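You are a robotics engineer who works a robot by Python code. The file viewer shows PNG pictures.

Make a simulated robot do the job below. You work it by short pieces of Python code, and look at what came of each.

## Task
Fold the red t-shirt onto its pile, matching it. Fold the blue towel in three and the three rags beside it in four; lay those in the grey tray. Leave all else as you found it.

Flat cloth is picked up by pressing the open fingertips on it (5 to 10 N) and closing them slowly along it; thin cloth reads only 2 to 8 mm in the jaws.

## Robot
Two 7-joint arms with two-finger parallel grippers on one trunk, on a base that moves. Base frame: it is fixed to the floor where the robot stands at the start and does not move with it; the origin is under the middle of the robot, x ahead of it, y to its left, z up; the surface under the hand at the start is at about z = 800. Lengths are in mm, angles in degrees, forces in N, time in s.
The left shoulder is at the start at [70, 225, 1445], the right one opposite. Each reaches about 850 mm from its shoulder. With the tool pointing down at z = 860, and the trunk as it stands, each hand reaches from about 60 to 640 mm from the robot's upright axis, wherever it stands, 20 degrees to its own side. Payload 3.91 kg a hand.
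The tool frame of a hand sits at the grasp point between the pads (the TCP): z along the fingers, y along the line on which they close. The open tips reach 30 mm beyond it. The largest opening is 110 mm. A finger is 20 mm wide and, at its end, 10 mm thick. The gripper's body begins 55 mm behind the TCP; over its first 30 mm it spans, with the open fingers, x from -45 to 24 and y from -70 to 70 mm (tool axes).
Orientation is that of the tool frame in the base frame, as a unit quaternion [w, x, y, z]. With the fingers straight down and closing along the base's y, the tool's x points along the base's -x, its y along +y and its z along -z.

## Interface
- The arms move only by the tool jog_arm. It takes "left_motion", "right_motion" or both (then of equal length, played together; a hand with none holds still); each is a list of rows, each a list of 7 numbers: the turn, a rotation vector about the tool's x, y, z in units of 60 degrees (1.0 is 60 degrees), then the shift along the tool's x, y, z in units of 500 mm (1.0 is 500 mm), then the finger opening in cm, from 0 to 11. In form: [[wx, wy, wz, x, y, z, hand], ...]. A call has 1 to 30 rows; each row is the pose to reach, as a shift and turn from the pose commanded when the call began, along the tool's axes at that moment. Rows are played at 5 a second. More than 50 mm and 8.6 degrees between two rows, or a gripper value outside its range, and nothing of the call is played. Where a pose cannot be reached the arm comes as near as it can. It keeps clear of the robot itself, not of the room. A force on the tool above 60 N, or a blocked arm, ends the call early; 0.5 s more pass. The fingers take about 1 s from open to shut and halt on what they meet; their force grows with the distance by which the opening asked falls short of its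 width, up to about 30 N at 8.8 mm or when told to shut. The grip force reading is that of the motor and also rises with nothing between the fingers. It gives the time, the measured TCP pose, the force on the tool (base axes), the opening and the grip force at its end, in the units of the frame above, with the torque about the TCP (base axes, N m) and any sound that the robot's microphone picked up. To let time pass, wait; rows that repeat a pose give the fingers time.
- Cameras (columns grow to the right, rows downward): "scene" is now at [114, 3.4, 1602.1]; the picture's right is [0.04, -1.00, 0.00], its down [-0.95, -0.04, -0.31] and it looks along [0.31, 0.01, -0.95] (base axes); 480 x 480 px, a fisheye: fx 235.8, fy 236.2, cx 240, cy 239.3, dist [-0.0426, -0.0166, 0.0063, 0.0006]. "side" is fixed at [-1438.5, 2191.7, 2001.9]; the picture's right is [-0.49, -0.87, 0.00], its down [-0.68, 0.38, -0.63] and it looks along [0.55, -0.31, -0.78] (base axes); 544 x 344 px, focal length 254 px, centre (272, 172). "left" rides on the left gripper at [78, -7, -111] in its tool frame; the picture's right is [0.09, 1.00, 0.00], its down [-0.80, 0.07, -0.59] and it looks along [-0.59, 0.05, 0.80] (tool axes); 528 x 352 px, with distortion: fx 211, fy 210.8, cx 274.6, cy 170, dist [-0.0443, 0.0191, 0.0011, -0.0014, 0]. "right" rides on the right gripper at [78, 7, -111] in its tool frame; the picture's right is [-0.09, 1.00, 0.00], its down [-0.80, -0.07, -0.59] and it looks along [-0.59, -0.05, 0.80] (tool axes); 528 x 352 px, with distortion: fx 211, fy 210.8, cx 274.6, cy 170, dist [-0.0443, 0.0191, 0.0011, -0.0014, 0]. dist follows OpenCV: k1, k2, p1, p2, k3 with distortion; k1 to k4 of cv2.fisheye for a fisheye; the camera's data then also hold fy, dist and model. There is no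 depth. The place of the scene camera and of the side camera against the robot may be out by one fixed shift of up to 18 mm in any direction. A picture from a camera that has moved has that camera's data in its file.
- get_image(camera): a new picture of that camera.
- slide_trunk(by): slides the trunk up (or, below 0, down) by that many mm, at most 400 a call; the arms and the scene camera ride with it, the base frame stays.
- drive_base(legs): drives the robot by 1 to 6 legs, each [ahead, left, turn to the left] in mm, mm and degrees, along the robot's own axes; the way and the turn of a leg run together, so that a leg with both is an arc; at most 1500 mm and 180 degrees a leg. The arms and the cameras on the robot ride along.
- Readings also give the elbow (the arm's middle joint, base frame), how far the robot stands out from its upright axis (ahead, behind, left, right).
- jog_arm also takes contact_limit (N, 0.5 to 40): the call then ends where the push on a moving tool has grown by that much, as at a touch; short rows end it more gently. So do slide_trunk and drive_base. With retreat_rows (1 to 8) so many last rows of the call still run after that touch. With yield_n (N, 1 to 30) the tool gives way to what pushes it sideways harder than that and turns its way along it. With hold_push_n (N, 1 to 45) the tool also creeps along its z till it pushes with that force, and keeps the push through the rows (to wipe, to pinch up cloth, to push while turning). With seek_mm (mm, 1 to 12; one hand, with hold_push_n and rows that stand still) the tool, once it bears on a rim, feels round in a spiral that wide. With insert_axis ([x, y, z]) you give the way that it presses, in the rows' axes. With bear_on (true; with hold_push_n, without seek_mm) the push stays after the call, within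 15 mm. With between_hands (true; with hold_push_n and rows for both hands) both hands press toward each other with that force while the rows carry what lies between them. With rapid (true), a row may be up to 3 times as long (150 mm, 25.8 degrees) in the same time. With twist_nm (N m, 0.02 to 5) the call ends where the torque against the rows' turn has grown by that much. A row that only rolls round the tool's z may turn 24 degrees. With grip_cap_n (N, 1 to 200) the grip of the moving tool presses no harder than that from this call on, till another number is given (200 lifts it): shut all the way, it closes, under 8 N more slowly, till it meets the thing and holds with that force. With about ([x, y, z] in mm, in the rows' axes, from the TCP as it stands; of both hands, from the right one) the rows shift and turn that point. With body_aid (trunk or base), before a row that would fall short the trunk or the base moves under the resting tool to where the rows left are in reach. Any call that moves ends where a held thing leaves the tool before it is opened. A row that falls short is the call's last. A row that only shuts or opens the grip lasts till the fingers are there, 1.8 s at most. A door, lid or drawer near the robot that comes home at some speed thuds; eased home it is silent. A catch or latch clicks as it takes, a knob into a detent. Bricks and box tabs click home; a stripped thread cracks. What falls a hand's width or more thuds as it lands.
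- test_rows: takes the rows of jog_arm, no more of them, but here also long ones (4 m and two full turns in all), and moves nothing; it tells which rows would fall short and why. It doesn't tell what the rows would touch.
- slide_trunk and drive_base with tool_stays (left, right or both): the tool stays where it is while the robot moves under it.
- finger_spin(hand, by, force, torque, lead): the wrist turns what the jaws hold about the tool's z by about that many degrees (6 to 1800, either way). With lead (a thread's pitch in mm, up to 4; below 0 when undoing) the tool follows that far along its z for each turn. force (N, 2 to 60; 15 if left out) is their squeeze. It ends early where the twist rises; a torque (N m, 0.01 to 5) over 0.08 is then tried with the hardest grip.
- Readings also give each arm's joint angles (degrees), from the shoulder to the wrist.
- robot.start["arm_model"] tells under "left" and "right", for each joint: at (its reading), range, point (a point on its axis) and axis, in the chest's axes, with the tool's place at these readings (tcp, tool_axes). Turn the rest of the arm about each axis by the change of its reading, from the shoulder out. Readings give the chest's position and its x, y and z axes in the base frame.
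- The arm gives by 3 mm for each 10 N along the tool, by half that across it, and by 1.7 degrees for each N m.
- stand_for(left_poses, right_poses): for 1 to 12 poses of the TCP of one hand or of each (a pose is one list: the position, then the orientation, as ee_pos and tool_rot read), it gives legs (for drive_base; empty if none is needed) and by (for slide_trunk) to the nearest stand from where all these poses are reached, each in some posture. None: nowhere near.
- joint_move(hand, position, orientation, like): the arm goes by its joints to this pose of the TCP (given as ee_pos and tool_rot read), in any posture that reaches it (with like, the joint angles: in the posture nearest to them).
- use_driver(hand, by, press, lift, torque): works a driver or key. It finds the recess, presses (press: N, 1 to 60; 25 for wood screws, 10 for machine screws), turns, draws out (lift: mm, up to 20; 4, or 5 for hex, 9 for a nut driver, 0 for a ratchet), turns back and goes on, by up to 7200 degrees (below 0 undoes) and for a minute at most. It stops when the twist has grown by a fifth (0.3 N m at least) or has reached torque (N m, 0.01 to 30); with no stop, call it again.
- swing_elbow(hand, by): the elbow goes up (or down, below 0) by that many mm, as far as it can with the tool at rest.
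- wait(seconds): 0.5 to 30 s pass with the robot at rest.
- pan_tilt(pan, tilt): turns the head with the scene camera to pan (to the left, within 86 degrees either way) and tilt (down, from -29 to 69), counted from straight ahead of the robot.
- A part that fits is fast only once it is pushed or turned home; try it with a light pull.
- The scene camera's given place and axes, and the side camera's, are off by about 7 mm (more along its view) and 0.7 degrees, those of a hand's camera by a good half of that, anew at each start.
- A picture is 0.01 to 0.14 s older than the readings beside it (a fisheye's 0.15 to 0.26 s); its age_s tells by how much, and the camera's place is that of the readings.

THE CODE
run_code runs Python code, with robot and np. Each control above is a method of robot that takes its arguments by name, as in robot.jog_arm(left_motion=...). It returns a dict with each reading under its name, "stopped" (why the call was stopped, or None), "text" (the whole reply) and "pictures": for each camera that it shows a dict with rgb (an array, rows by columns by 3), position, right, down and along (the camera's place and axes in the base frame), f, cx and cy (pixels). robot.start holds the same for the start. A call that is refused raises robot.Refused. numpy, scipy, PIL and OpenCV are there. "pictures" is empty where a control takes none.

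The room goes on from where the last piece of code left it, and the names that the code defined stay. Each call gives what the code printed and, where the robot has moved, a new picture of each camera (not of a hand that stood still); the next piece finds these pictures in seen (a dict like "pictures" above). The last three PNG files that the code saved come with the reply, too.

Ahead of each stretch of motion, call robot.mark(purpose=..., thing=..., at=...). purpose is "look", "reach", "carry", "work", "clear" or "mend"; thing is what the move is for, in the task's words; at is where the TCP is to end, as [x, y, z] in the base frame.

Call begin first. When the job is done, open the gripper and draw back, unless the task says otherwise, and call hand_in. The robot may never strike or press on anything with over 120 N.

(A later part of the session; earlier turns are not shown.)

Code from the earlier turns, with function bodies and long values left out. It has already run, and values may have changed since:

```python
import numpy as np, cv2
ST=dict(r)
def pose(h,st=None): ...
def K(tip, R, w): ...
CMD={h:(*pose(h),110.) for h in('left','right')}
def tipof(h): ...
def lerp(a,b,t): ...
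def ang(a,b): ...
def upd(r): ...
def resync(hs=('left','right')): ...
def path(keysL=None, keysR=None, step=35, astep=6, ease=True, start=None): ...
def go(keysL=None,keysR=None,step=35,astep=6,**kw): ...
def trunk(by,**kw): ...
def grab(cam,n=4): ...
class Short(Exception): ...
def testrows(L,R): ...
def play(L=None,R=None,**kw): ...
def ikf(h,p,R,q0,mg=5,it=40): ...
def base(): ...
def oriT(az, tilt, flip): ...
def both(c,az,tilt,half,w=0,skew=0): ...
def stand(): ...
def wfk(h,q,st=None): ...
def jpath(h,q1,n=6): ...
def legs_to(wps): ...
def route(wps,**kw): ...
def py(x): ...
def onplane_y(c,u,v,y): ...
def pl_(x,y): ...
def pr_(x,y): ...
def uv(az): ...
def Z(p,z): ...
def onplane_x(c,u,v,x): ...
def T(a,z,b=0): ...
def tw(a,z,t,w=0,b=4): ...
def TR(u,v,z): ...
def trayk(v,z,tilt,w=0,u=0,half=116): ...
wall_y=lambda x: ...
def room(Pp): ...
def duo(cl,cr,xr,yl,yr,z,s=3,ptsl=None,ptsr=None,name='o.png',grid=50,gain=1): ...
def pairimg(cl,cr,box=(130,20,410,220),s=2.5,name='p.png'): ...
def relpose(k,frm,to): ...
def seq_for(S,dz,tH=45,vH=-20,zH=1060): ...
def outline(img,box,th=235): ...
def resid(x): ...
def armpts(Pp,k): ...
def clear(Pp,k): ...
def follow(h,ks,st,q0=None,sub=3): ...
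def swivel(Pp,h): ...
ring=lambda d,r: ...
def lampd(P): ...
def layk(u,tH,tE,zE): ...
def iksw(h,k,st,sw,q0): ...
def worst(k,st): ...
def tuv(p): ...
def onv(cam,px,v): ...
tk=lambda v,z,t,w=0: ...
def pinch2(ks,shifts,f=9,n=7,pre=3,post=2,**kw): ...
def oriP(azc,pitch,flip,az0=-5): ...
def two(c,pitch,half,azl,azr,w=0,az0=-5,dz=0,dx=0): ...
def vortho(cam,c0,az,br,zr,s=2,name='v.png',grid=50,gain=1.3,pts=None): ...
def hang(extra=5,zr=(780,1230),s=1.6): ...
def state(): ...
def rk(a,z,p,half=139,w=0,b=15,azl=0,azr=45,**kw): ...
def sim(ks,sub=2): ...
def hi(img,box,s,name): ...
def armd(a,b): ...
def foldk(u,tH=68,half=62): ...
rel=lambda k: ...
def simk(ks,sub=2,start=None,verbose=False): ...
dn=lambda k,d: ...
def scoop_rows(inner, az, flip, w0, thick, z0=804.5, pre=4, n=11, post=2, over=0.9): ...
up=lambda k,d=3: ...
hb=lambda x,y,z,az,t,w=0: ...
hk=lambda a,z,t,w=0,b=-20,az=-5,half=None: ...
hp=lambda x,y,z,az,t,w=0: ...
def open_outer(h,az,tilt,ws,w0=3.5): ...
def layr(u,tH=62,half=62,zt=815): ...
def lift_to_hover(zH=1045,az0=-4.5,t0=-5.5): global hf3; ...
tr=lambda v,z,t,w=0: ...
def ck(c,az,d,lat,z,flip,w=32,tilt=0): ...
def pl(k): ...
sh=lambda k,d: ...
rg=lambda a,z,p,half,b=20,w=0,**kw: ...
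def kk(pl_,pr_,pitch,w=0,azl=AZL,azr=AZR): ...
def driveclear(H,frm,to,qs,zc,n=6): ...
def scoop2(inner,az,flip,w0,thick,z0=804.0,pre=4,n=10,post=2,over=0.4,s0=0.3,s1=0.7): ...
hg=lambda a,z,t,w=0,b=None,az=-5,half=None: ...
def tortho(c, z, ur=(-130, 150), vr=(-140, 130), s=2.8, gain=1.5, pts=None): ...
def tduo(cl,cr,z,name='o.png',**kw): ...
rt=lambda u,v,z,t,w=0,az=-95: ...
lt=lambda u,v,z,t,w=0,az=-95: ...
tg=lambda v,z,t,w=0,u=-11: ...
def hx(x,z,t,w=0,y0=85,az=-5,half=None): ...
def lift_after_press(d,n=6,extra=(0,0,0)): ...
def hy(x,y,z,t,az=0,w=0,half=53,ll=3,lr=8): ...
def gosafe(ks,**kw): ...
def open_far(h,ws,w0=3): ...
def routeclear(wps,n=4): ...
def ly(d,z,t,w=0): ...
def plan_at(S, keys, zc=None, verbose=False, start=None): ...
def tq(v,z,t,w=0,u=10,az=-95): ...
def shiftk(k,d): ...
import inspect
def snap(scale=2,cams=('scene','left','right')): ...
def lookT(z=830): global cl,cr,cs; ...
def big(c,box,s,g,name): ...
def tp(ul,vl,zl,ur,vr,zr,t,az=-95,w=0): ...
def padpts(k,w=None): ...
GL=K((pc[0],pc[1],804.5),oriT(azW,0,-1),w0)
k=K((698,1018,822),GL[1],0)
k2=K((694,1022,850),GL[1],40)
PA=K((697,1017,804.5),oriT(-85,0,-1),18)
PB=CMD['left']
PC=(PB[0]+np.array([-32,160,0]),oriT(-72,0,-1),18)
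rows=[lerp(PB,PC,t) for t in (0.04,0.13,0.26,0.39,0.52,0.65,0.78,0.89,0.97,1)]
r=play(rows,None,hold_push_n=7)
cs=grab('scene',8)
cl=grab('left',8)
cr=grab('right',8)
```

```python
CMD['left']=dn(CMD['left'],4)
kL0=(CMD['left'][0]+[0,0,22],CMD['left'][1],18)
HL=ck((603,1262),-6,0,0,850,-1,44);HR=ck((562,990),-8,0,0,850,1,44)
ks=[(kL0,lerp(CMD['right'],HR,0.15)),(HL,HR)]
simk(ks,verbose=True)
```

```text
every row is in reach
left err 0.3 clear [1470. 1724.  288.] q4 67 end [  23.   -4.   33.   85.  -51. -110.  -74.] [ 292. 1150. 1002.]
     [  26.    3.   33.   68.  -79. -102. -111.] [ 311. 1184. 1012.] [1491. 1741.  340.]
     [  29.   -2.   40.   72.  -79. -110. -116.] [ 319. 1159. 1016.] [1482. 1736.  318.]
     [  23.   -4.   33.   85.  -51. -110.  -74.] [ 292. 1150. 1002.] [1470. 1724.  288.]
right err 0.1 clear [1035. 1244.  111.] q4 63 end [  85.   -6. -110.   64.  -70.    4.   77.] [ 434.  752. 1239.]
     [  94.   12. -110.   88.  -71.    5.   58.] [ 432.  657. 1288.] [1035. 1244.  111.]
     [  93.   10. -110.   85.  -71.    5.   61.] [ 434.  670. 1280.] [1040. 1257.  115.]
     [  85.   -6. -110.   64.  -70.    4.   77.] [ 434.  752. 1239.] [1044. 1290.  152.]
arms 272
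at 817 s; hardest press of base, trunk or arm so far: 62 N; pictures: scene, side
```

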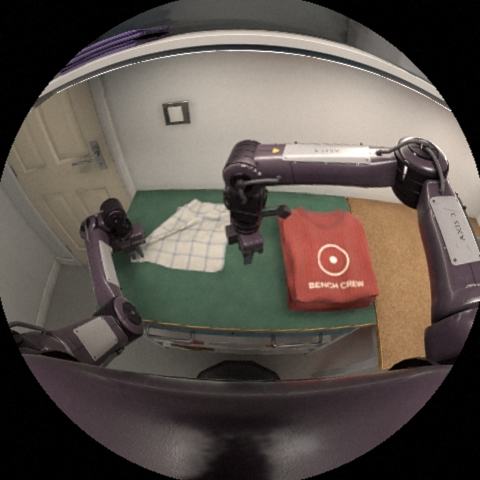

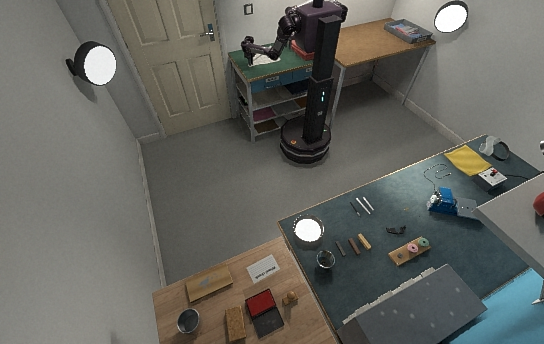

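```python
robot.mark(purpose='reach',thing='white rag',at=[603,1262,834])
gosafe(ks)
print(tipof('left'),tipof('right'),ST['left_joint angles'],ST['right_joint angles'],ST['left_elbow'],ST['right_elbow'])
cs=grab('scene',8);cl=grab('left',8);cr=grab('right',8)
duo(cl,cr,(520,690),(1190,1330),(920,1060),802,s=4.6,name='a.png',grid=20)
pairimg(cl,cr,box=(130,0,410,220),s=2.5,name='b.png')
```

```text
stopped None
[ 602.54382315 1262.16313578  851.10156057] [562.03378074 990.57015714 849.10030001] [20.6, -3.4, 30.0, 88.3, -43.7, -109.7, -78.6] [84.9, -5.3, -109.2, 65.2, -70.9, 2.7, 76.7] [281.0, 1153.0, 997.0] [433.0, 749.0, 1238.0]
at 821 s; hardest press of base, trunk or arm so far: 62 N; pictures: scene, right, left, side, a.png, b.png
```

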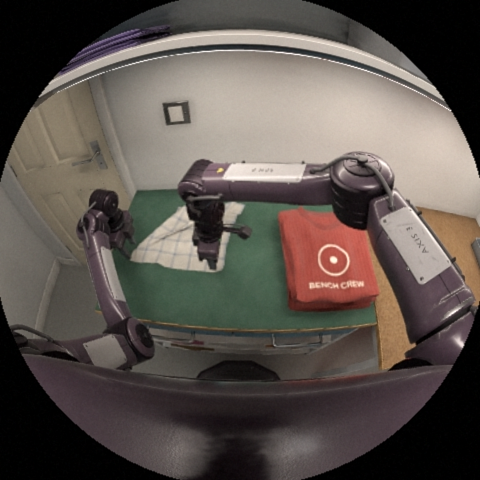

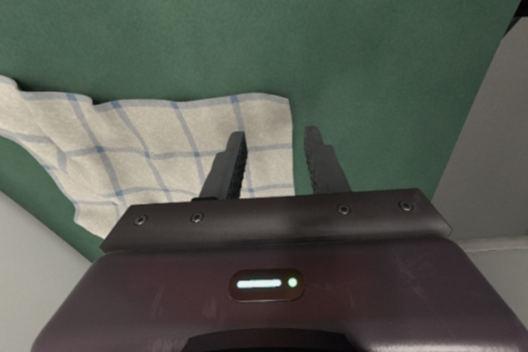

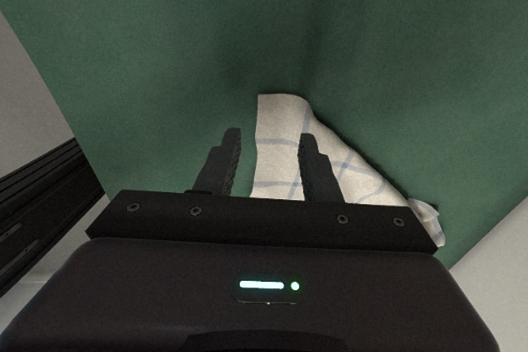

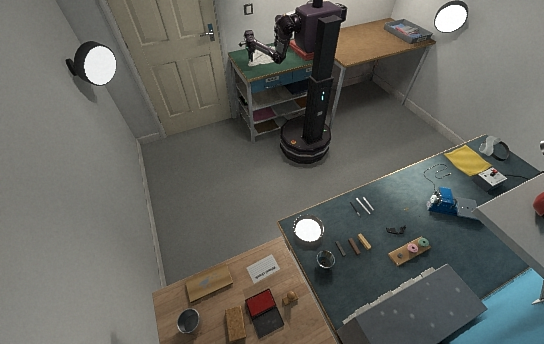

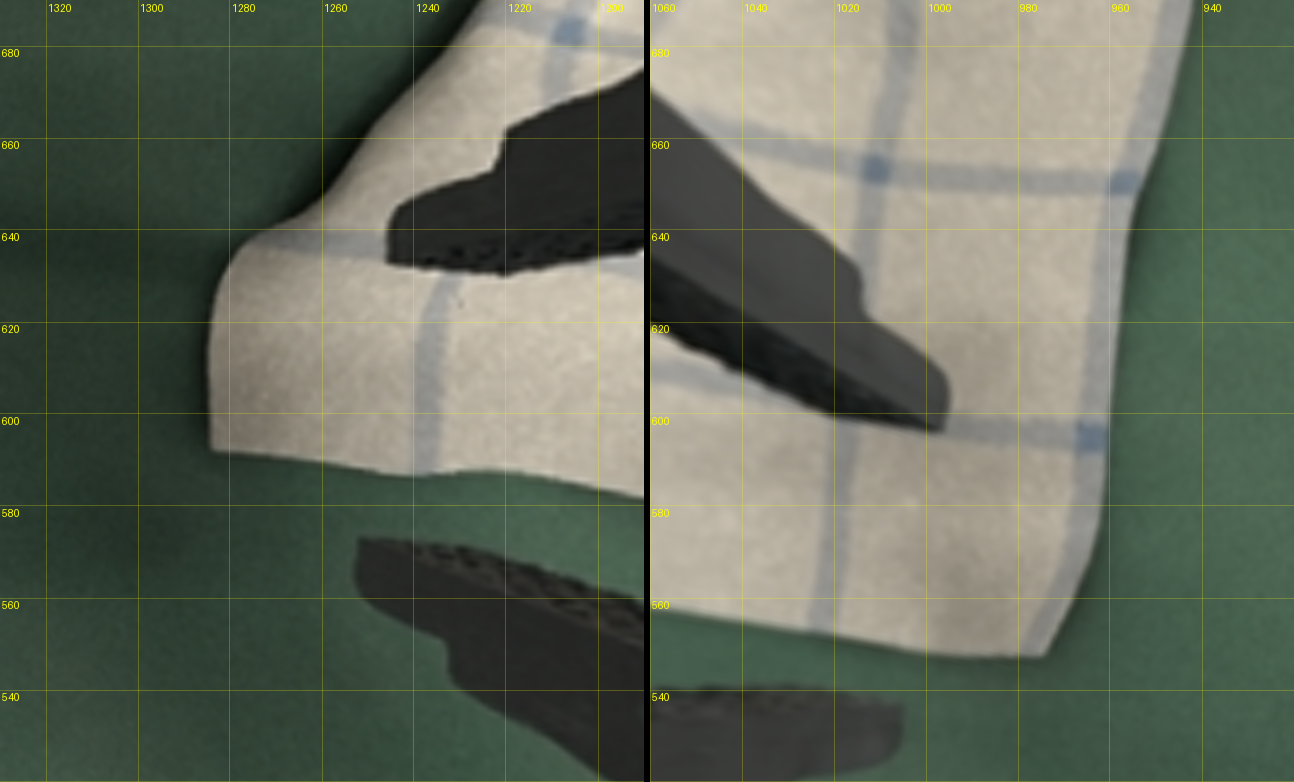

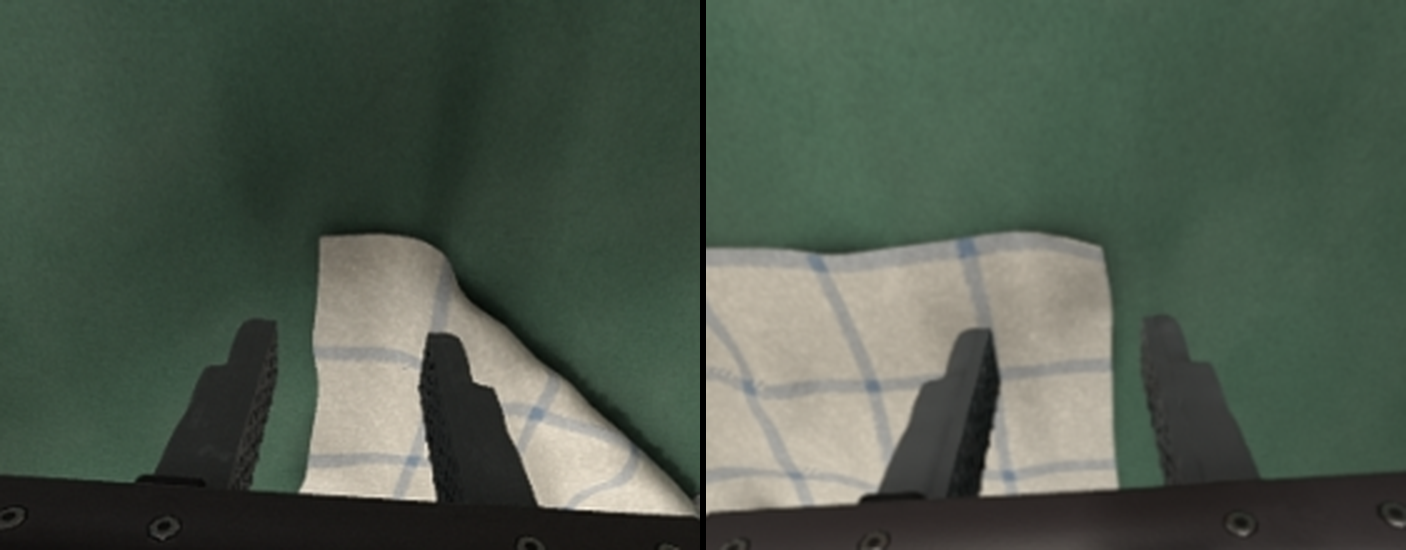

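```python
fL,_=uv(-7);fR,_=uv(-8)
inL=np.array([589.8,1263.5])+fL[:2]*35;inR=np.array([547.3,989])+fR[:2]*36
SL=scoop2(inL,-7,-1,40,0.8,z0=803.5,over=0.6,s0=0.25,s1=0.6);SR=scoop2(inR,-8,1,41,0.8,z0=803.5,over=0.6,s0=0.25,s1=0.6)
ks=[(up(SL[0],16),up(SR[0],16)),(up(SL[0],2),up(SR[0],2))]
gosafe(ks,step=20)
print(tipof('left'),tipof('right'),ST['left_ft_force'],ST['right_ft_force'])
cl=grab('left',8);cr=grab('right',8)
duo(cl,cr,(530,670),(1200,1320),(930,1050),801.5,s=5.4,name='a.png',grid=20,ptsl=padpts(SL[0]),ptsr=padpts(SR[0]))
```

```text
stopped None
[ 604.4491497  1262.64905221  805.00240213] [562.37203669 986.94596059 805.10270245] [0.4, 0.2, -0.2] [-0.9, 0.5, 0.9]
at 822 s; hardest press of base, trunk or arm so far: 62 N; pictures: scene, right, left, side, a.png
```

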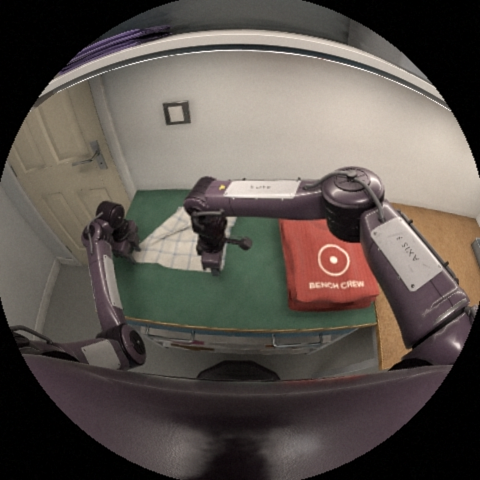

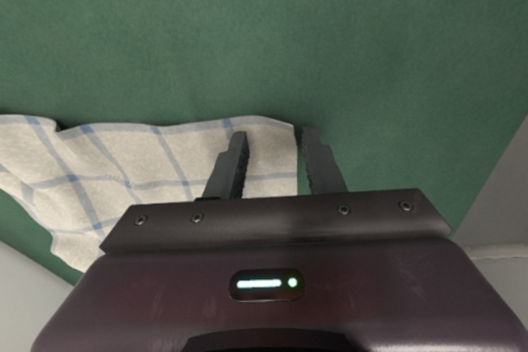

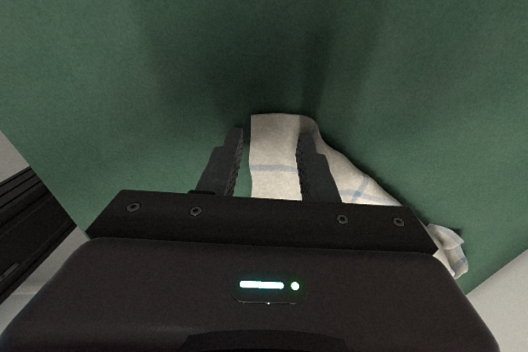

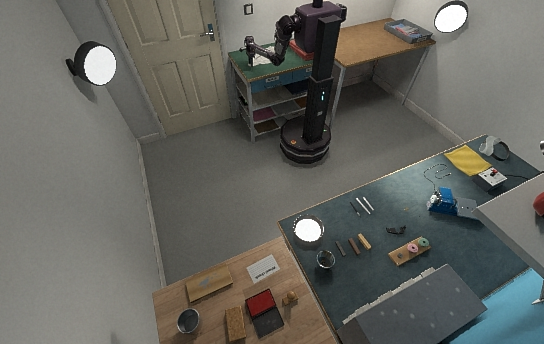

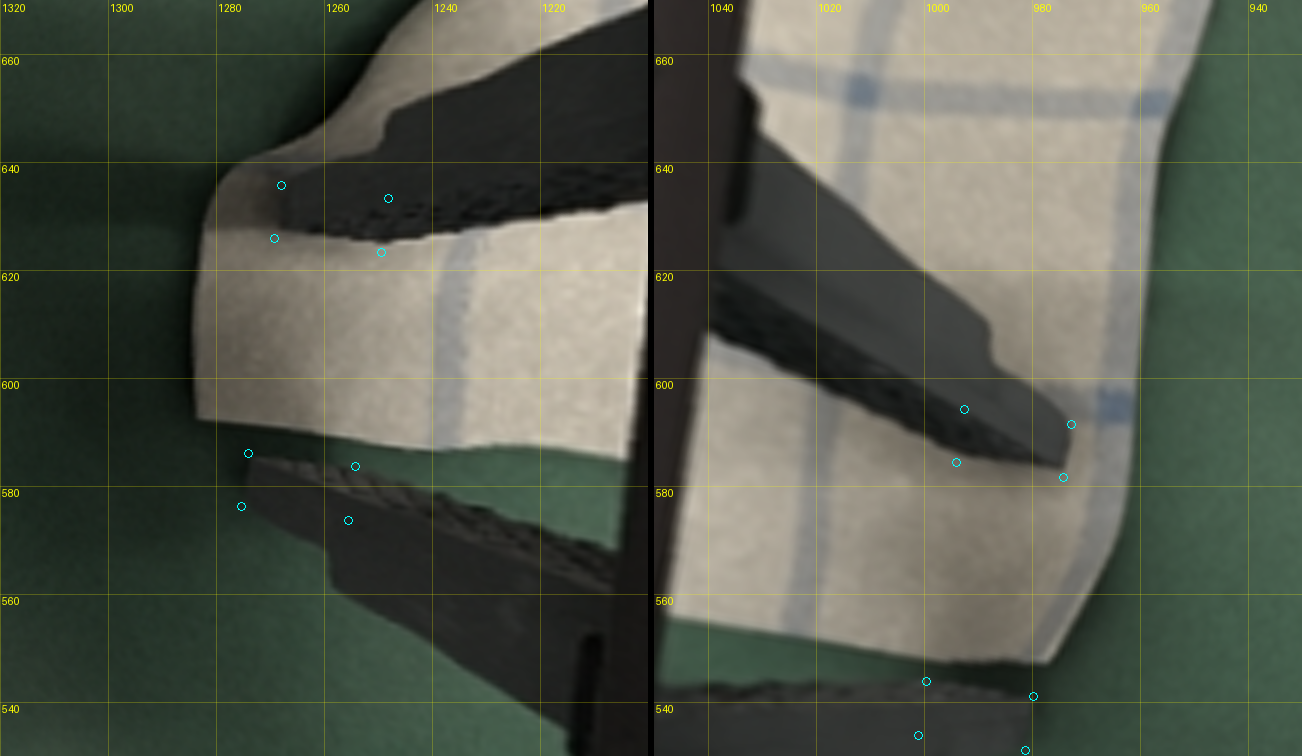

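```python
robot.mark(purpose='work',thing='white rag',at=[float(x) for x in SL[-1][0]])
r=play(SL,SR,hold_push_n=11,grip_cap_n=25)
print(r['stopped'],ST['left_width'],ST['right_width'],ST['left_ft_force'],ST['right_ft_force'],tipof('left'),tipof('right'))
cl=grab('left',8);cr=grab('right',8)
pairimg(cl,cr,box=(180,60,370,210),s=3.6,name='b.png')
```

```text
None 2.7 2.7 [-6.2, 0.2, 10.9] [-3.8, 1.8, 10.4] [ 622.69432428 1260.55781174  801.01244173] [580.68605812 984.70329957 801.60465782]
at 826 s; hardest press of base, trunk or arm so far: 62 N; pictures: scene, right, left, side, b.png
```

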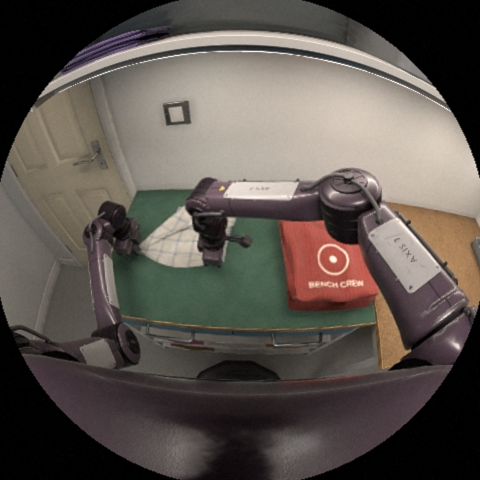

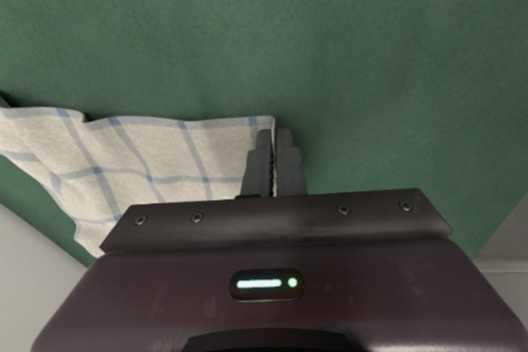

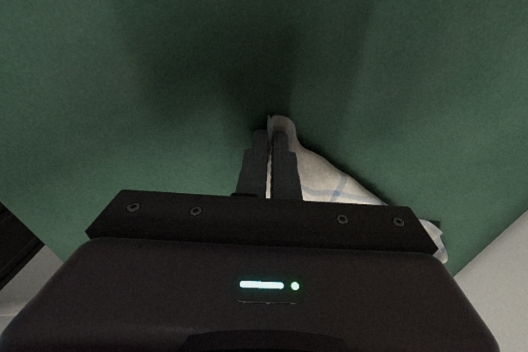

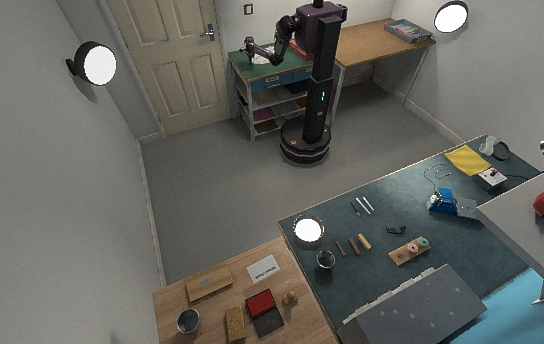

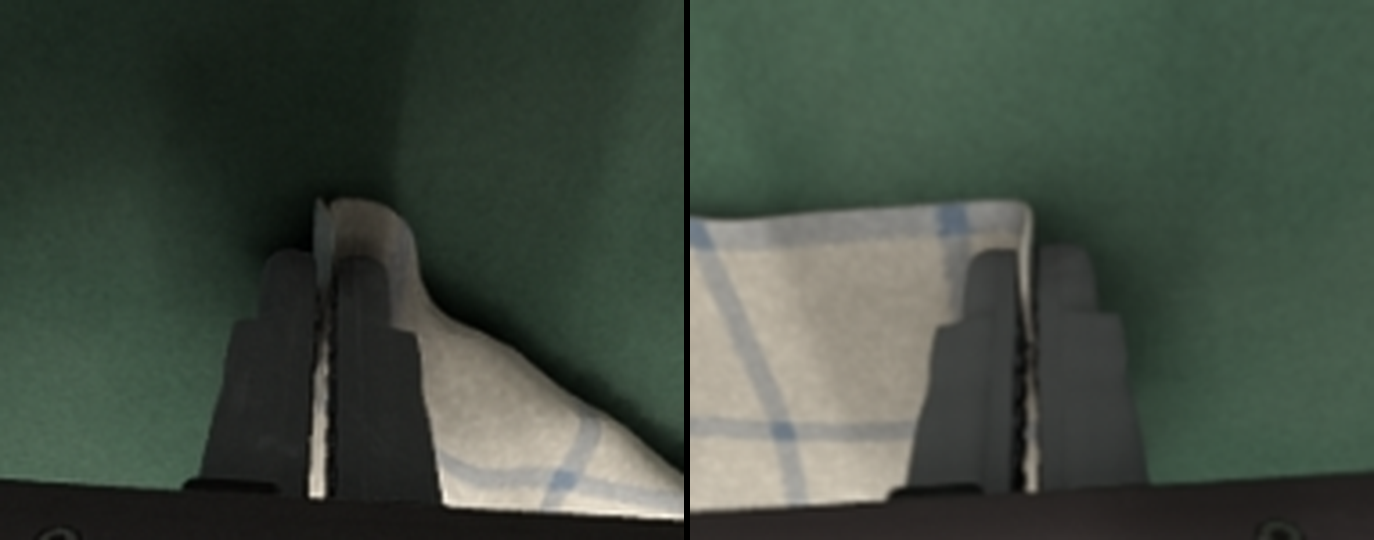

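```python
def rw(a,z,p,half=138,w=0,b=15): return two(T(a,z,b),p,half,0,0,w)
ST_=(-70,100,-5)
b0=tuple(base())
HANG=tuple(relpose(k,ST_,b0) for k in rw(110,1185,58,half=137))
print([k[0].round() for k in HANG])
print('bench');plan_at(b0,[HANG],zc=1443,verbose=True)
LAY=[rw(110,1185,58),rw(110,1118,58),rw(135,1088,58),rw(185,1069,56),rw(238,1032,52),rw(292,970,46),rw(346,900,38),rw(295,888,30),rw(240,865,20),rw(197,836,10),rw(170,806,0)]
print('table');plan_at(ST_,LAY,zc=1443,verbose=True)
```

```text
[array([ 505., 1089., 1201.]), array([ 491.,  816., 1201.])]
bench
left err [12] clear [1436. 1670.  155.] q4 [139]
     [ 29.  52. -83. 139.  79. -66. -82.] [ 268. 1388. 1272.] [1436. 1670.  155.]
right err [0] clear [1079. 1291.  111.] q4 [137]
     [ 124.   -7. -138.  138.  -78.  -48.  149.] [ 389.  753. 1597.] [1079. 1291.  111.]
arms 230
table
left err [12, 0, 0, 0, 0, 0, 0, 0, 0, 0, 0] clear [570. 798. 207.] q4 [139, 133, 125, 117, 104, 84, 52, 60, 62, 56, 39]
     [ 34.  54. -88. 139.  79. -67. -79.] [ 144.  538. 1283.] [579. 798. 207.]
     [ 36.  57. -98. 133.  69. -59. -61.] [ 139.  550. 1297.] [570. 798. 251.]
     [ 36.  57. -96. 126.  56. -57. -47.] [ 141.  549. 1298.] [574. 798. 258.]
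     [ 37.  56. -85. 118.  29. -58. -28.] [ 148.  545. 1298.] [588. 798. 243.]
     [ 36.  50. -75. 105.   7. -53. -15.] [ 163.  522. 1279.] [603. 798. 247.]
     [ 38.  38. -70.  84.  -6. -45. -11.] [ 187.  475. 1253.] [626. 798. 254.]
     [ 43.  22. -68.  53. -16. -33. -12.] [ 225.  394. 1242.] [661. 798. 249.]
     [ 40.  26. -64.  61. -26. -39.  -8.] [ 211.  414. 1236.] [649. 798. 251.]
     [ 37.  26. -59.  62. -39. -42.  -3.] [ 201.  417. 1228.] [639. 798. 257.]
     [ 36.  22. -57.  56. -49. -42.  -1.] [ 201.  401. 1222.] [637. 798. 268.]
     [ 39.  15. -55.  40. -55. -39.  -4.] [ 216.  361. 1224.] [640. 798. 275.]
right err [0, 9, 0, 0, 0, 0, 0, 0, 0, 0, 0] clear [273. 331. 148.] q4 [137, 128, 120, 114, 101, 80, 48, 57, 61, 57, 43]
     [ 124.   -6. -138.  138.  -78.  -48.  149.] [ 234. -106. 1597.] [301. 428. 192.]
     [ 108.   -3. -142.  129.  -79.  -60.  144.] [ 266. -129. 1523.] [281. 428. 157.]
     [ 101.    3. -142.  121.  -75.  -66.  132.] [ 273. -159. 1484.] [287. 414. 148.]
     [ 101.   16. -142.  114.  -39.  -64.   88.] [ 258. -229. 1483.] [303. 343. 157.]
     [  96.   18. -142.  102.  -25.  -53.   72.] [ 257. -237. 1460.] [296. 334. 157.]
     [  88.   13. -142.   81.  -21.  -38.   66.] [ 265. -212. 1417.] [289. 359. 151.]
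     [  74.    4. -141.   48.  -20.  -16.   61.] [ 260. -162. 1348.] [281. 409. 169.]
     [  77.    7. -140.   58.  -25.  -14.   63.] [ 262. -177. 1362.] [281. 394. 162.]
     [  77.    8. -139.   61.  -30.   -9.   64.] [ 261. -182. 1361.] [278. 389. 164.]
     [  73.    6. -138.   57.  -34.    0.   64.] [ 257. -173. 1343.] [274. 398. 173.]
     [  67.    1. -140.   43.  -38.   14.   60.] [ 247. -145. 1312.] [273. 426. 195.]
arms 230
at 826 s; hardest press of base, trunk or arm so far: 62 N; pictures: none, as the robot has not moved
```

```python
robot.mark(purpose='carry',thing='white rag',at=[570,1150,1160])
lift_after_press(55,n=7,extra=(-5,0,0))
print(ST['left_width'],ST['right_width'],tipof('left'),tipof('right'))
r=robot.swing_elbow(hand='right',by=-200);upd(r);resync();print(r['stopped'],ST['right_elbow'],ST['right_joint angles'],tipof('right'),CMD['left'][2],CMD['right'][2])
b0=tuple(base())
HANG=two((575,1050,1150),55,137,0,0)
plan_at(b0,[HANG],zc=1443,verbose=True)
```

```text
2.4 2.4 [ 619.20495586 1260.87820524  850.50477093] [578.08161842 983.51661419 852.30527496]
>> right hand out of reach, approached as far as the arm can: row 1
None [420.0, 732.0, 1174.0] [70.6, -1.7, -85.4, 62.1, -83.0, -24.0, 66.2] [577.94031735 983.86046403 852.30134507] 0 0
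left err [0] clear [1414. 1668.  151.] q4 [133]
     [-17. -13.  22. 133. -36. -57. -79.] [  92. 1111. 1156.] [1414. 1668.  151.]
right err [0] clear [1080. 1292.   84.] q4 [114]
     [ 111.  -10. -128.  115.  -79.  -41.  133.] [ 418.  771. 1540.] [1080. 1292.   84.]
arms 249
at 829 s; hardest press of base, trunk or arm so far: 62 N; pictures: scene, right, left, side
```

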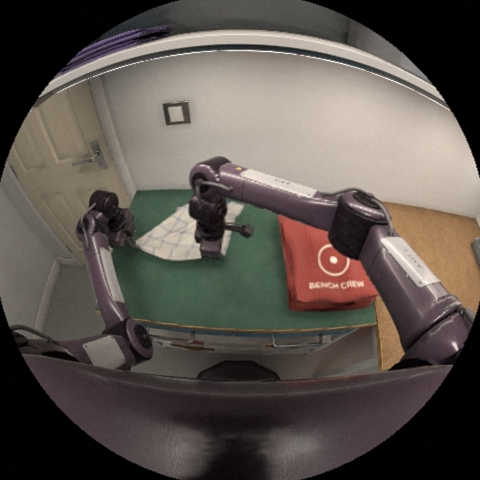

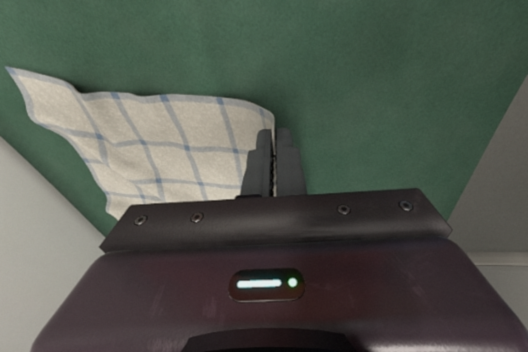

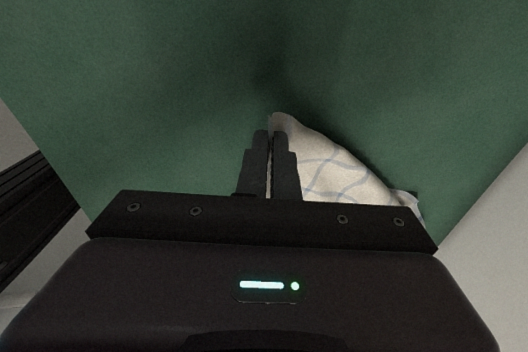

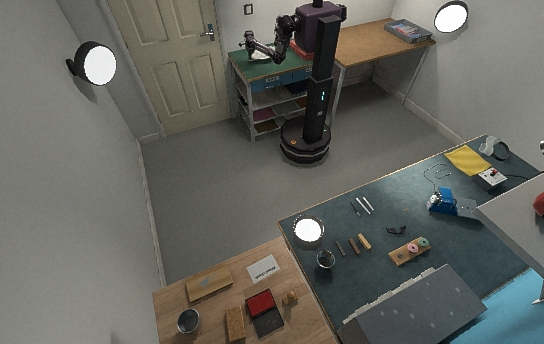

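```python
trunk(168);state();print(ST['right_elbow'],ST['left_elbow'],ST['chest position'])
HANG=two((570,1060,1150),55,137,0,0)
mid=(lerp(CMD['left'],HANG[0],.55),lerp(CMD['right'],HANG[1],.55))
simk([mid,HANG],verbose=True)
gosafe([mid]);state();print(ST['right_elbow'],ST['left_elbow'],ST['left_joint angles'],ST['right_joint angles'],ST['left_width'],ST['right_width'])
```

```text
left clear [1474. 1731.  117.]
right clear [1079. 1292.   52.]
[419.0, 732.0, 1339.0] [278.0, 1156.0, 1164.0] [84.5, 947.9, 1439.4]
left hand would fall short: row 2 (row 2: the arm would meet the robot's body; short by 66.0 mm and 23.0 degrees; another posture of the arm reaches the last pose; with body_aid the robot looks for a place from which the rows are in reach)
left err 0.5 clear [1386. 1644.  111.] q4 87 end [-14. -18.  28. 134. -44. -58. -79.] [ 107. 1086. 1156.]
     [  20.   -2.   30.   87.  -46. -104.  -77.] [ 282. 1160. 1164.] [1477. 1733.  122.]
     [  6. -17.  35. 118. -53. -86. -79.] [ 204. 1090. 1153.] [1398. 1657.  131.]
     [-14. -18.  28. 134. -44. -58. -79.] [ 107. 1086. 1156.] [1389. 1644.  153.]
right err 0.1 clear [1078. 1278.   51.] q4 62 end [ 113.  -13. -127.  115.  -79.  -39.  136.] [ 413.  787. 1543.]
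     [ 75.  -2. -94.  63. -79. -16.  69.] [ 429.  736. 1363.] [1079. 1292.   51.]
     [  87.    6. -104.   98.  -79.  -37.   96.] [ 438.  691. 1420.] [1078. 1278.   57.]
     [ 113.  -13. -127.  115.  -79.  -39.  136.] [ 413.  787. 1543.] [1079. 1292.   90.]
arms 249
stopped None
left clear [1428. 1686.  131.]
right clear [1078. 1282.   58.]
[436.0, 695.0, 1434.0] [207.0, 1119.0, 1147.0] [5.9, -9.4, 8.7, 116.4, 68.1, -86.8, -172.7] [90.1, 5.0, -107.1, 99.0, -77.6, -35.1, 98.6] 2.4 2.4
at 836 s; hardest press of base, trunk or arm so far: 62 N; pictures: scene, right, left, side
```

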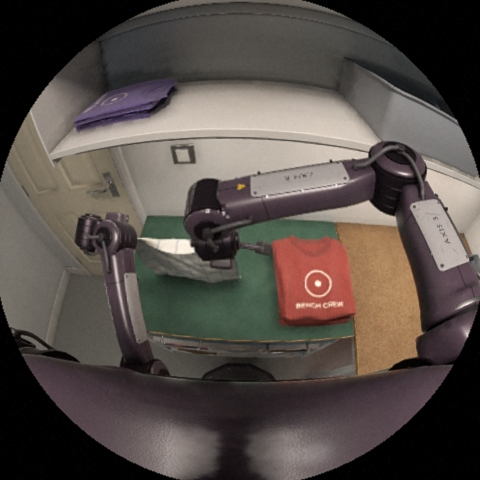

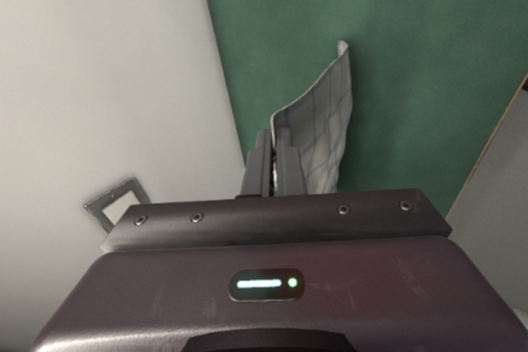

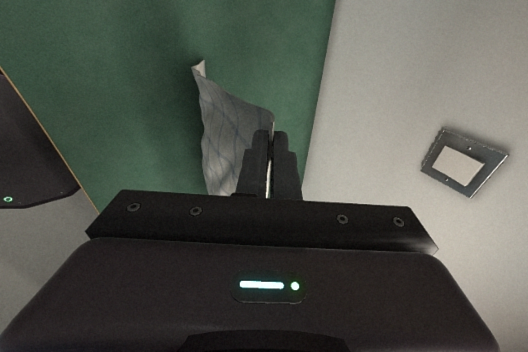

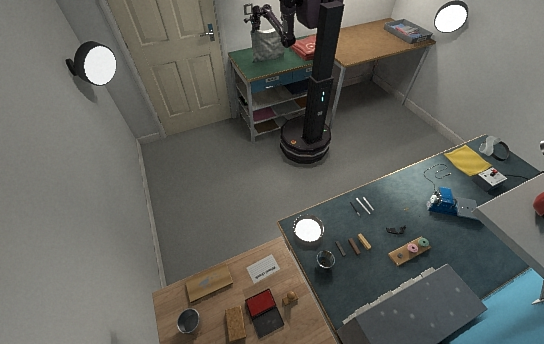

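```python
for h in('left','right'):
    am=robot.start['arm_model'][h]
    print(h,[j['range'] for j in (am['joints'] if 'joints' in am else am)] if True else am)
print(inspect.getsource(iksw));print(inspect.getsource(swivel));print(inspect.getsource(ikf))
print(tipof('left'),tipof('right'))
```

```text
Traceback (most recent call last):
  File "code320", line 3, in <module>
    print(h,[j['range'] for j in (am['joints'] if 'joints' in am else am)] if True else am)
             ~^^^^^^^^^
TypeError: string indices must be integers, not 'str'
at 836 s; hardest press of base, trunk or arm so far: 62 N; pictures: none, as the robot has not moved
```

```python
am=robot.start['arm_model']['left'];print(am.keys())
for h in('left','right'): print(h,robot.start['arm_model'][h]['range'])
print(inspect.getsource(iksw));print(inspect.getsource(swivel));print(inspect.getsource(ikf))
print(tipof('left'),tipof('right'))
```

```text
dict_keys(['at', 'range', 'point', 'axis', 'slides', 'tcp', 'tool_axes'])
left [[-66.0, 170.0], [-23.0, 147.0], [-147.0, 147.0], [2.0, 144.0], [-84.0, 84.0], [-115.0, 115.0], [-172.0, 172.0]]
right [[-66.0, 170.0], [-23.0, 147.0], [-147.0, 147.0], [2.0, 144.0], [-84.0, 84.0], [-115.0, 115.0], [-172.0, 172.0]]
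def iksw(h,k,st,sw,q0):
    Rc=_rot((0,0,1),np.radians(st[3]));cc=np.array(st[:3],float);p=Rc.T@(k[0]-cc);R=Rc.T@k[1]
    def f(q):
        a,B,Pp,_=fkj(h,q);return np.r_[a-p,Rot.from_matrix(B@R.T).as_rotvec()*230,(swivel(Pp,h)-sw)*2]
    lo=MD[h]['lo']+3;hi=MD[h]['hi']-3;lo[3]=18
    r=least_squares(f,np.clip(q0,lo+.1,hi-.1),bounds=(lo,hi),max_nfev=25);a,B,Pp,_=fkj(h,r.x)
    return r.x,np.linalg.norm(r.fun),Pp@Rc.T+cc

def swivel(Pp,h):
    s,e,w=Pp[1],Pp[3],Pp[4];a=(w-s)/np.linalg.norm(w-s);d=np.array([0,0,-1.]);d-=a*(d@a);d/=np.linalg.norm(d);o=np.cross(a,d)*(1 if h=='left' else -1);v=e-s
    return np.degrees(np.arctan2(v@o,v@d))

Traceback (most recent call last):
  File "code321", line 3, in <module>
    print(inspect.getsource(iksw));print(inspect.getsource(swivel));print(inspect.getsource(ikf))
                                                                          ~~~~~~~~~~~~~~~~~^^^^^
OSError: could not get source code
at 836 s; hardest press of base, trunk or arm so far: 62 N; pictures: none, as the robot has not moved
```

```python
def sweep(h,k,st,q0,sws):
    q=np.array(q0,float)
    for sw in sws:
        q,e,Pp=iksw(h,k,st,sw,q);print('  ',sw,q.round(),'err',round(e,1),'elbow',Pp[3].round(),clear(Pp,k).round())
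for h in('left','right'):
    p_,R_,Pp=wfk(h,np.array(ST[h+'_joint angles']));print(h,swivel(Pp,h))
print('left now');sweep('left',CMD['left'],stand(),ST['left_joint angles'],range(-20,100,10))
print('left, other branch');sweep('left',CMD['left'],stand(),[6,-17,35,118,-53,-86,-79],range(-20,100,10))
```

```text
left -11.58796186650116
right 101.79224706253855
left now
   -20 [   1.  -17.   28.  120.  -22.  -85. -103.] err 0.0 elbow [ 182. 1087. 1151.] [1394. 1652.  131.]
   -10 [   5.   -8.    8.  116.   66.  -87. -169.] err 1.9 elbow [ 207. 1124. 1146.] [1433. 1691.  129.]
   0 [   6.   -1.    2.  115.   74.  -91. -169.] err 8.9 elbow [ 212. 1161. 1144.] [1469. 1728.  122.]
   10 [   7.    6.   -3.  114.   81.  -95. -169.] err 15.0 elbow [ 218. 1194. 1146.] [1503. 1743.  118.]
   20 [   7.   12.   -7.  114.   81.  -98. -163.] err 24.1 elbow [ 219. 1224. 1150.] [1517. 1743.  111.]
   30 [   7.   17.  -12.  114.   81. -100. -156.] err 34.0 elbow [ 222. 1251. 1158.] [1517. 1743.  105.]
   40 [   8.   23.  -17.  115.   81. -102. -150.] err 44.4 elbow [ 227. 1276. 1167.] [1517. 1743.  100.]
   50 [  10.   28.  -22.  115.   81. -104. -144.] err 55.3 elbow [ 233. 1298. 1179.] [1517. 1743.   97.]
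   60 [  12.   33.  -27.  116.   81. -105. -138.] err 66.6 elbow [ 240. 1318. 1192.] [1517. 1743.   95.]
   70 [  14.   37.  -34.  117.   81. -106. -131.] err 78.0 elbow [ 248. 1337. 1207.] [1517. 1743.   95.]
   80 [  18.   42.  -41.  118.   81. -106. -124.] err 89.6 elbow [ 257. 1353. 1224.] [1511. 1743.   99.]
   90 [  22.   46.  -50.  119.   81. -106. -116.] err 101.0 elbow [ 267. 1368. 1243.] [1504. 1739.  107.]
left, other branch
   -20 [   1.  -17.   28.  120.  -22.  -85. -103.] err 0.0 elbow [ 182. 1087. 1151.] [1394. 1652.  131.]
   -10 [   5.   -8.    8.  116.   66.  -87. -169.] err 1.9 elbow [ 207. 1124. 1146.] [1433. 1691.  129.]
   0 [   6.   -1.    2.  115.   74.  -91. -169.] err 8.9 elbow [ 212. 1161. 1144.] [1469. 1728.  122.]
   10 [   7.    6.   -3.  114.   81.  -95. -169.] err 15.0 elbow [ 218. 1194. 1146.] [1503. 1743.  118.]
   20 [   7.   12.   -7.  114.   81.  -98. -163.] err 24.1 elbow [ 219. 1224. 1150.] [1517. 1743.  111.]
   30 [   7.   17.  -12.  114.   81. -100. -156.] err 34.0 elbow [ 222. 1251. 1158.] [1517. 1743.  105.]
   40 [   8.   23.  -17.  115.   81. -102. -150.] err 44.4 elbow [ 227. 1276. 1167.] [1517. 1743.  100.]
   50 [  10.   28.  -22.  115.   81. -104. -144.] err 55.3 elbow [ 233. 1298. 1179.] [1517. 1743.   97.]
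   60 [  12.   33.  -27.  116.   81. -105. -138.] err 66.6 elbow [ 240. 1318. 1192.] [1517. 1743.   95.]
   70 [  14.   37.  -34.  117.   81. -106. -131.] err 78.0 elbow [ 248. 1337. 1207.] [1517. 1743.   95.]
   80 [  18.   42.  -41.  118.   81. -106. -124.] err 89.6 elbow [ 257. 1353. 1224.] [1511. 1743.   99.]
   90 [  22.   46.  -50.  119.   81. -106. -116.] err 101.0 elbow [ 267. 1368. 1243.] [1504. 1739.  107.]
at 836 s; hardest press of base, trunk or arm so far: 62 N; pictures: none, as the robot has not moved
```

```python
print(tipof('left'),tipof('right'))
for c,p in [((600,1080,1135),58),((620,1090,1135),62),((600,1040,1135),58),((590,1000,1140),58)]:
    H=two(c,p,137,0,0)
    L_,R_=path([H[0]],[H[1]])
    print(c,p,testrows(L_,R_)[:300])
H=two((600,1060,1135),58,137,0,0)
sweep('left',H[0],stand(),ST['left_joint angles'],range(-20,110,15))
sweep('right',H[1],stand(),ST['right_joint angles'],range(140,40,-15))
```

```text
[ 599.22510816 1224.87412876 1088.8908623 ] [ 568.18147962  950.24281096 1089.33543391]
(600, 1080, 1135) 58 left hand would fall short: row 2, 3, 4, 5, 6, 7 (row 2: the arm would meet the robot's body; short by 9.0 mm and 6.0 degrees; another posture of the arm reaches the last pose; with body_aid the robot looks for a place from which the rows are in reach)
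(620, 1090, 1135) 62 left hand would fall short: row 1, 2, 3, 4, 5, 6, 7 (row 1: the arm would meet the robot's body; short by 3.0 mm and 2.0 degrees; another posture of the arm reaches the last pose; with body_aid the robot looks for a place from which the rows are in reach)
(600, 1040, 1135) 58 left hand would fall short: row 1, 2, 3, 4, 5, 6, 7 (row 1: the arm would meet the robot's body; short by 5.0 mm and 2.0 degrees; another posture of the arm reaches the last pose; with body_aid the robot looks for a place from which the rows are in reach)
(590, 1000, 1140) 58 left hand would fall short: row 1, 2, 3, 4, 5, 6, 7 (row 1: the arm would meet the robot's body; short by 7.0 mm and 2.0 degrees; another posture of the arm reaches the last pose; with body_aid the robot looks for a place from which the rows are in reach)
   -20 [-11. -20.  27. 127. -34. -54. -91.] err 3.8 elbow [ 119. 1076. 1157.] [1379. 1635.  160.]
   -5 [-15. -10.  22. 127. -32. -51. -81.] err 0.0 elbow [ 102. 1126. 1148.] [1429. 1684.  160.]
   10 [-18.   2.  17. 128. -29. -49. -71.] err 0.0 elbow [  89. 1189. 1149.] [1491. 1743.  160.]
   25 [-20.  15.  12. 128. -24. -47. -61.] err 0.0 elbow [  85. 1253. 1162.] [1517. 1743.  160.]
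   40 [-22.  28.   7. 128. -19. -45. -51.] err 0.0 elbow [  90. 1315. 1188.] [1517. 1743.  160.]
   55 [-23.  41.   2. 128. -14. -43. -41.] err 0.0 elbow [ 105. 1370. 1225.] [1517. 1743.  160.]
   70 [-22.  55.  -4. 128.  -8. -43. -31.] err 0.0 elbow [ 129. 1415. 1272.] [1517. 1743.  160.]
   85 [-17.  69. -14. 128.  -2. -42. -21.] err 0.0 elbow [ 162. 1446. 1326.] [1517. 1743.  160.]
   100 [ 10.  81. -45. 128.   5. -42. -10.] err 0.0 elbow [ 200. 1460. 1384.] [1517. 1743.  160.]
   140 [ 112.  -16. -133.  109.  -73.  -41.  133.] err 0.0 elbow [ 411.  800. 1535.] [1078. 1291.   93.]
   125 [ 103.   -7. -126.  107.  -81.  -49.  127.] err 0.8 elbow [ 431.  757. 1496.] [1078. 1291.   70.]
   110 [  95.    3. -118.  107.  -81.  -58.  114.] err 12.3 elbow [ 438.  704. 1457.] [1078. 1291.   59.]
   95 [  83.   12. -106.  107.  -81.  -69.   99.] err 17.3 elbow [ 429.  658. 1397.] [1056. 1244.   64.]
   80 [ 68.  17. -92. 107. -81. -81.  84.] err 14.4 elbow [ 405.  634. 1331.] [1012. 1218.  105.]
   65 [ 54.  22. -80. 111. -59. -90.  50.] err 0.0 elbow [ 366.  612. 1276.] [ 970. 1192.  138.]
   50 [ 45.  16. -68. 107. -81. -96.  62.] err 7.3 elbow [ 349.  643. 1240.] [ 990. 1222.  126.]
at 837 s; hardest press of base, trunk or arm so far: 62 N; pictures: scene, side
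```

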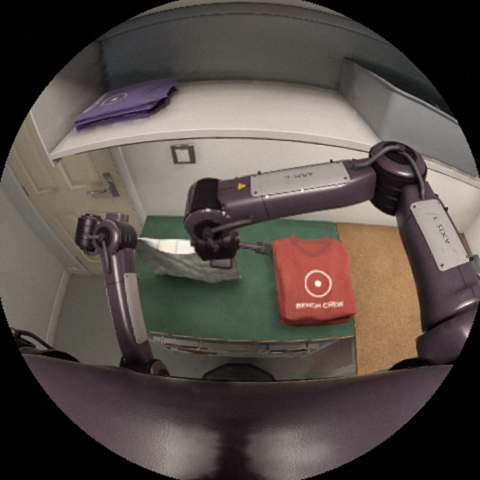

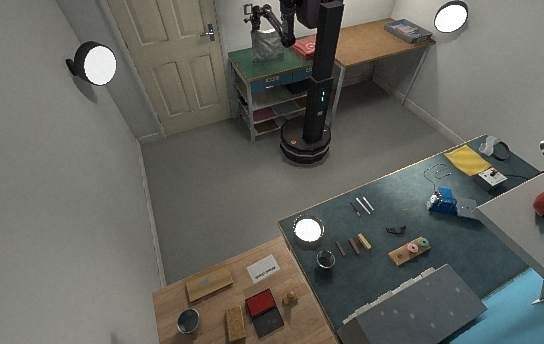

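```python
q0=np.array(ST['left_joint angles'],float)
def kfk(h,q,w=0):
    p_,R_,Pp=wfk(h,np.array(q,float));return (np.array(p_),R_,w)
k_=kfk('left',q0);print(k_[0],CMD['left'][0],ang(k_[1],CMD['left'][1]))
off=CMD['left'][0]-k_[0]
H=two((595,1065,1135),58,137,0,0)
qT,e,_=iksw('left',H[0],stand(),25,[-20,15,12,128,-24,-47,-61]);print(qT.round())
q1=q0.copy();q1[4]=-25;q1[6]=q0[6]+93;q1[5]=-84
def jrows(qs,ns):
    out=[]
    for a,b,n in zip(qs[:-1],qs[1:],ns):
        for t in np.linspace(0,1,n+1)[1:]:
            k=kfk('left',a*(1-t)+b*t);out.append((k[0]+off,k[1],0))
    return out
Lj=jrows([q0,q1,qT],[6,8])
for k in Lj: print((k[0]+k[1][:,2]*30).round(),round(ang(k[1],CMD['left'][1]),1))
print(testrows(Lj,None))
Lj2=jrows([q0,qT],[12])
for k in Lj2: print((k[0]+k[1][:,2]*30).round(),round(ang(k[1],CMD['left'][1]),1))
print(testrows(Lj2,None))
```

```text
[ 581.44258068 1226.20645341 1117.36544013] [ 583.2 1226.5 1114.2] 0.471151355058021
[-21.  14.  14. 128. -26. -46. -60.]
[ 618. 1218. 1102.] 1.4
[ 635. 1206. 1114.] 2.6
[ 648. 1188. 1125.] 3.8
[ 657. 1165. 1133.] 5.0
[ 660. 1140. 1138.] 6.2
[ 657. 1114. 1140.] 7.4
[ 653. 1134. 1132.] 8.8
[ 649. 1152. 1127.] 11.1
[ 644. 1168. 1124.] 13.7
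[ 638. 1181. 1123.] 16.4
[ 631. 1191. 1123.] 18.9
[ 624. 1198. 1125.] 21.2
[ 617. 1202. 1128.] 23.5
[ 609. 1202. 1132.] 25.6
left hand would fall short: row 6, 9 (row 6: the arm would meet the robot's body; short by 17.0 mm and 1.0 degrees; another posture of the arm reaches the last pose; with body_aid the robot looks for a place from which the rows are in reach)
[ 599. 1252. 1090.] 5.1
[ 601. 1274. 1095.] 10.0
[ 605. 1292. 1102.] 14.5
[ 610. 1304. 1111.] 18.4
[ 616. 1311. 1120.] 21.6
[ 622. 1311. 1129.] 24.1
[ 627. 1304. 1137.] 26.0
[ 630. 1292. 1143.] 27.1
[ 631. 1275. 1145.] 27.5
[ 629. 1254. 1144.] 27.3
[ 621. 1229. 1140.] 26.6
[ 609. 1202. 1132.] 25.6
left hand would fall short: row 4 (row 4: the arm would meet the robot's body; short by 6.0 mm and 2.0 degrees; another posture of the arm reaches the last pose; with body_aid the robot looks for a place from which the rows are in reach)
at 837 s; hardest press of base, trunk or arm so far: 62 N; pictures: scene, side
```

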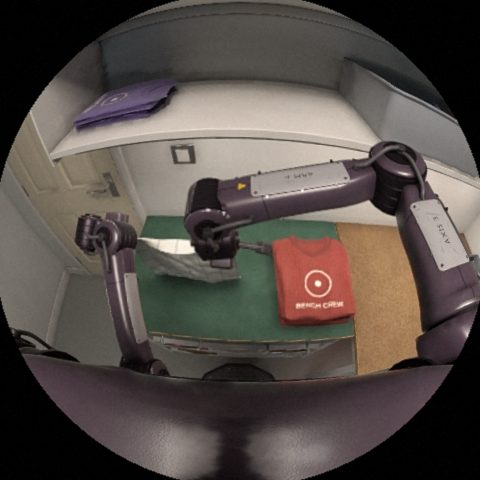

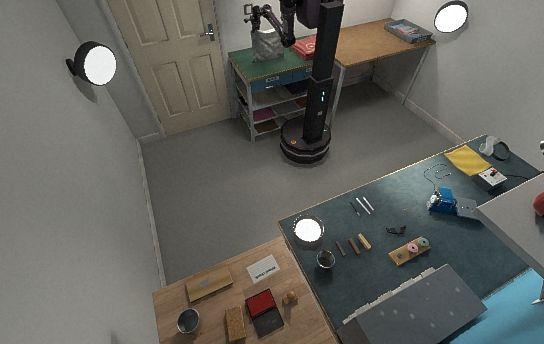

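```python
def follow_right(Ls,Hend,slack=12):
    out=[];n=len(Ls);k0=CMD['right'];tl0=tipof('left');tr0=tipof('right')
    tlE=Ls[-1][0]+Ls[-1][1][:,2]*30;trE=Hend[0]+Hend[1][:,2]*30
    for i,k in enumerate(Ls):
        t=(i+1)/n;tl=k[0]+k[1][:,2]*30;d=(tr0-tl0)*(1-t)+(trE-tlE)*t;d=d*(1-slack*np.sin(np.pi*t)/np.linalg.norm(d))
        out.append(K(tl+d,lerp(k0,Hend,t)[1],0))
    return out
res_=[]
for sw in (25,45):
  qT,e,_=iksw('left',H[0],stand(),sw,[-20,15,12,128,-24,-47,-61])
  for n in (12,18):
    for frac in (1.0,0.5):
        Lj=jrows([q0,qT],[n])
        # shrink the sideways excursion
        Ls=[]
        for i,k in enumerate(Lj):
            t=(i+1)/n;lin=CMD['left'][0]*(1-t)+Lj[-1][0]*t;Ls.append((lin+(k[0]-lin)*frac,k[1],0))
        txt=testrows(Ls,follow_right(Ls,H[1]));print(sw,n,frac,txt[:150])
```

```text
25 12 1.0 left hand would fall short: row 4 (row 4: the arm would meet the robot's body; short by 6.0 mm and 2.0 degrees; another posture of the arm reaches the
25 12 0.5 left hand would fall short: row 7 (row 7: the arm would meet the robot's body; short by 6.0 mm and 3.0 degrees; another posture of the arm reaches the
25 18 1.0 left hand would fall short: row 7 (row 7: the arm would meet the robot's body; short by 7.0 mm and 2.0 degrees; another posture of the arm reaches the
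25 18 0.5 every row is in reach
45 12 1.0 left hand would fall short: row 7 (row 7: the arm would meet the robot's body; short by 5.0 mm and 2.0 degrees; another posture of the arm reaches the
45 12 0.5 every row is in reach
45 18 1.0 left hand would fall short: row 10 (row 10: the arm would meet the robot's body; short by 6.0 mm and 2.0 degrees; another posture of the arm reaches t
45 18 0.5 every row is in reach
at 837 s; hardest press of base, trunk or arm so far: 62 N; pictures: scene, side
```

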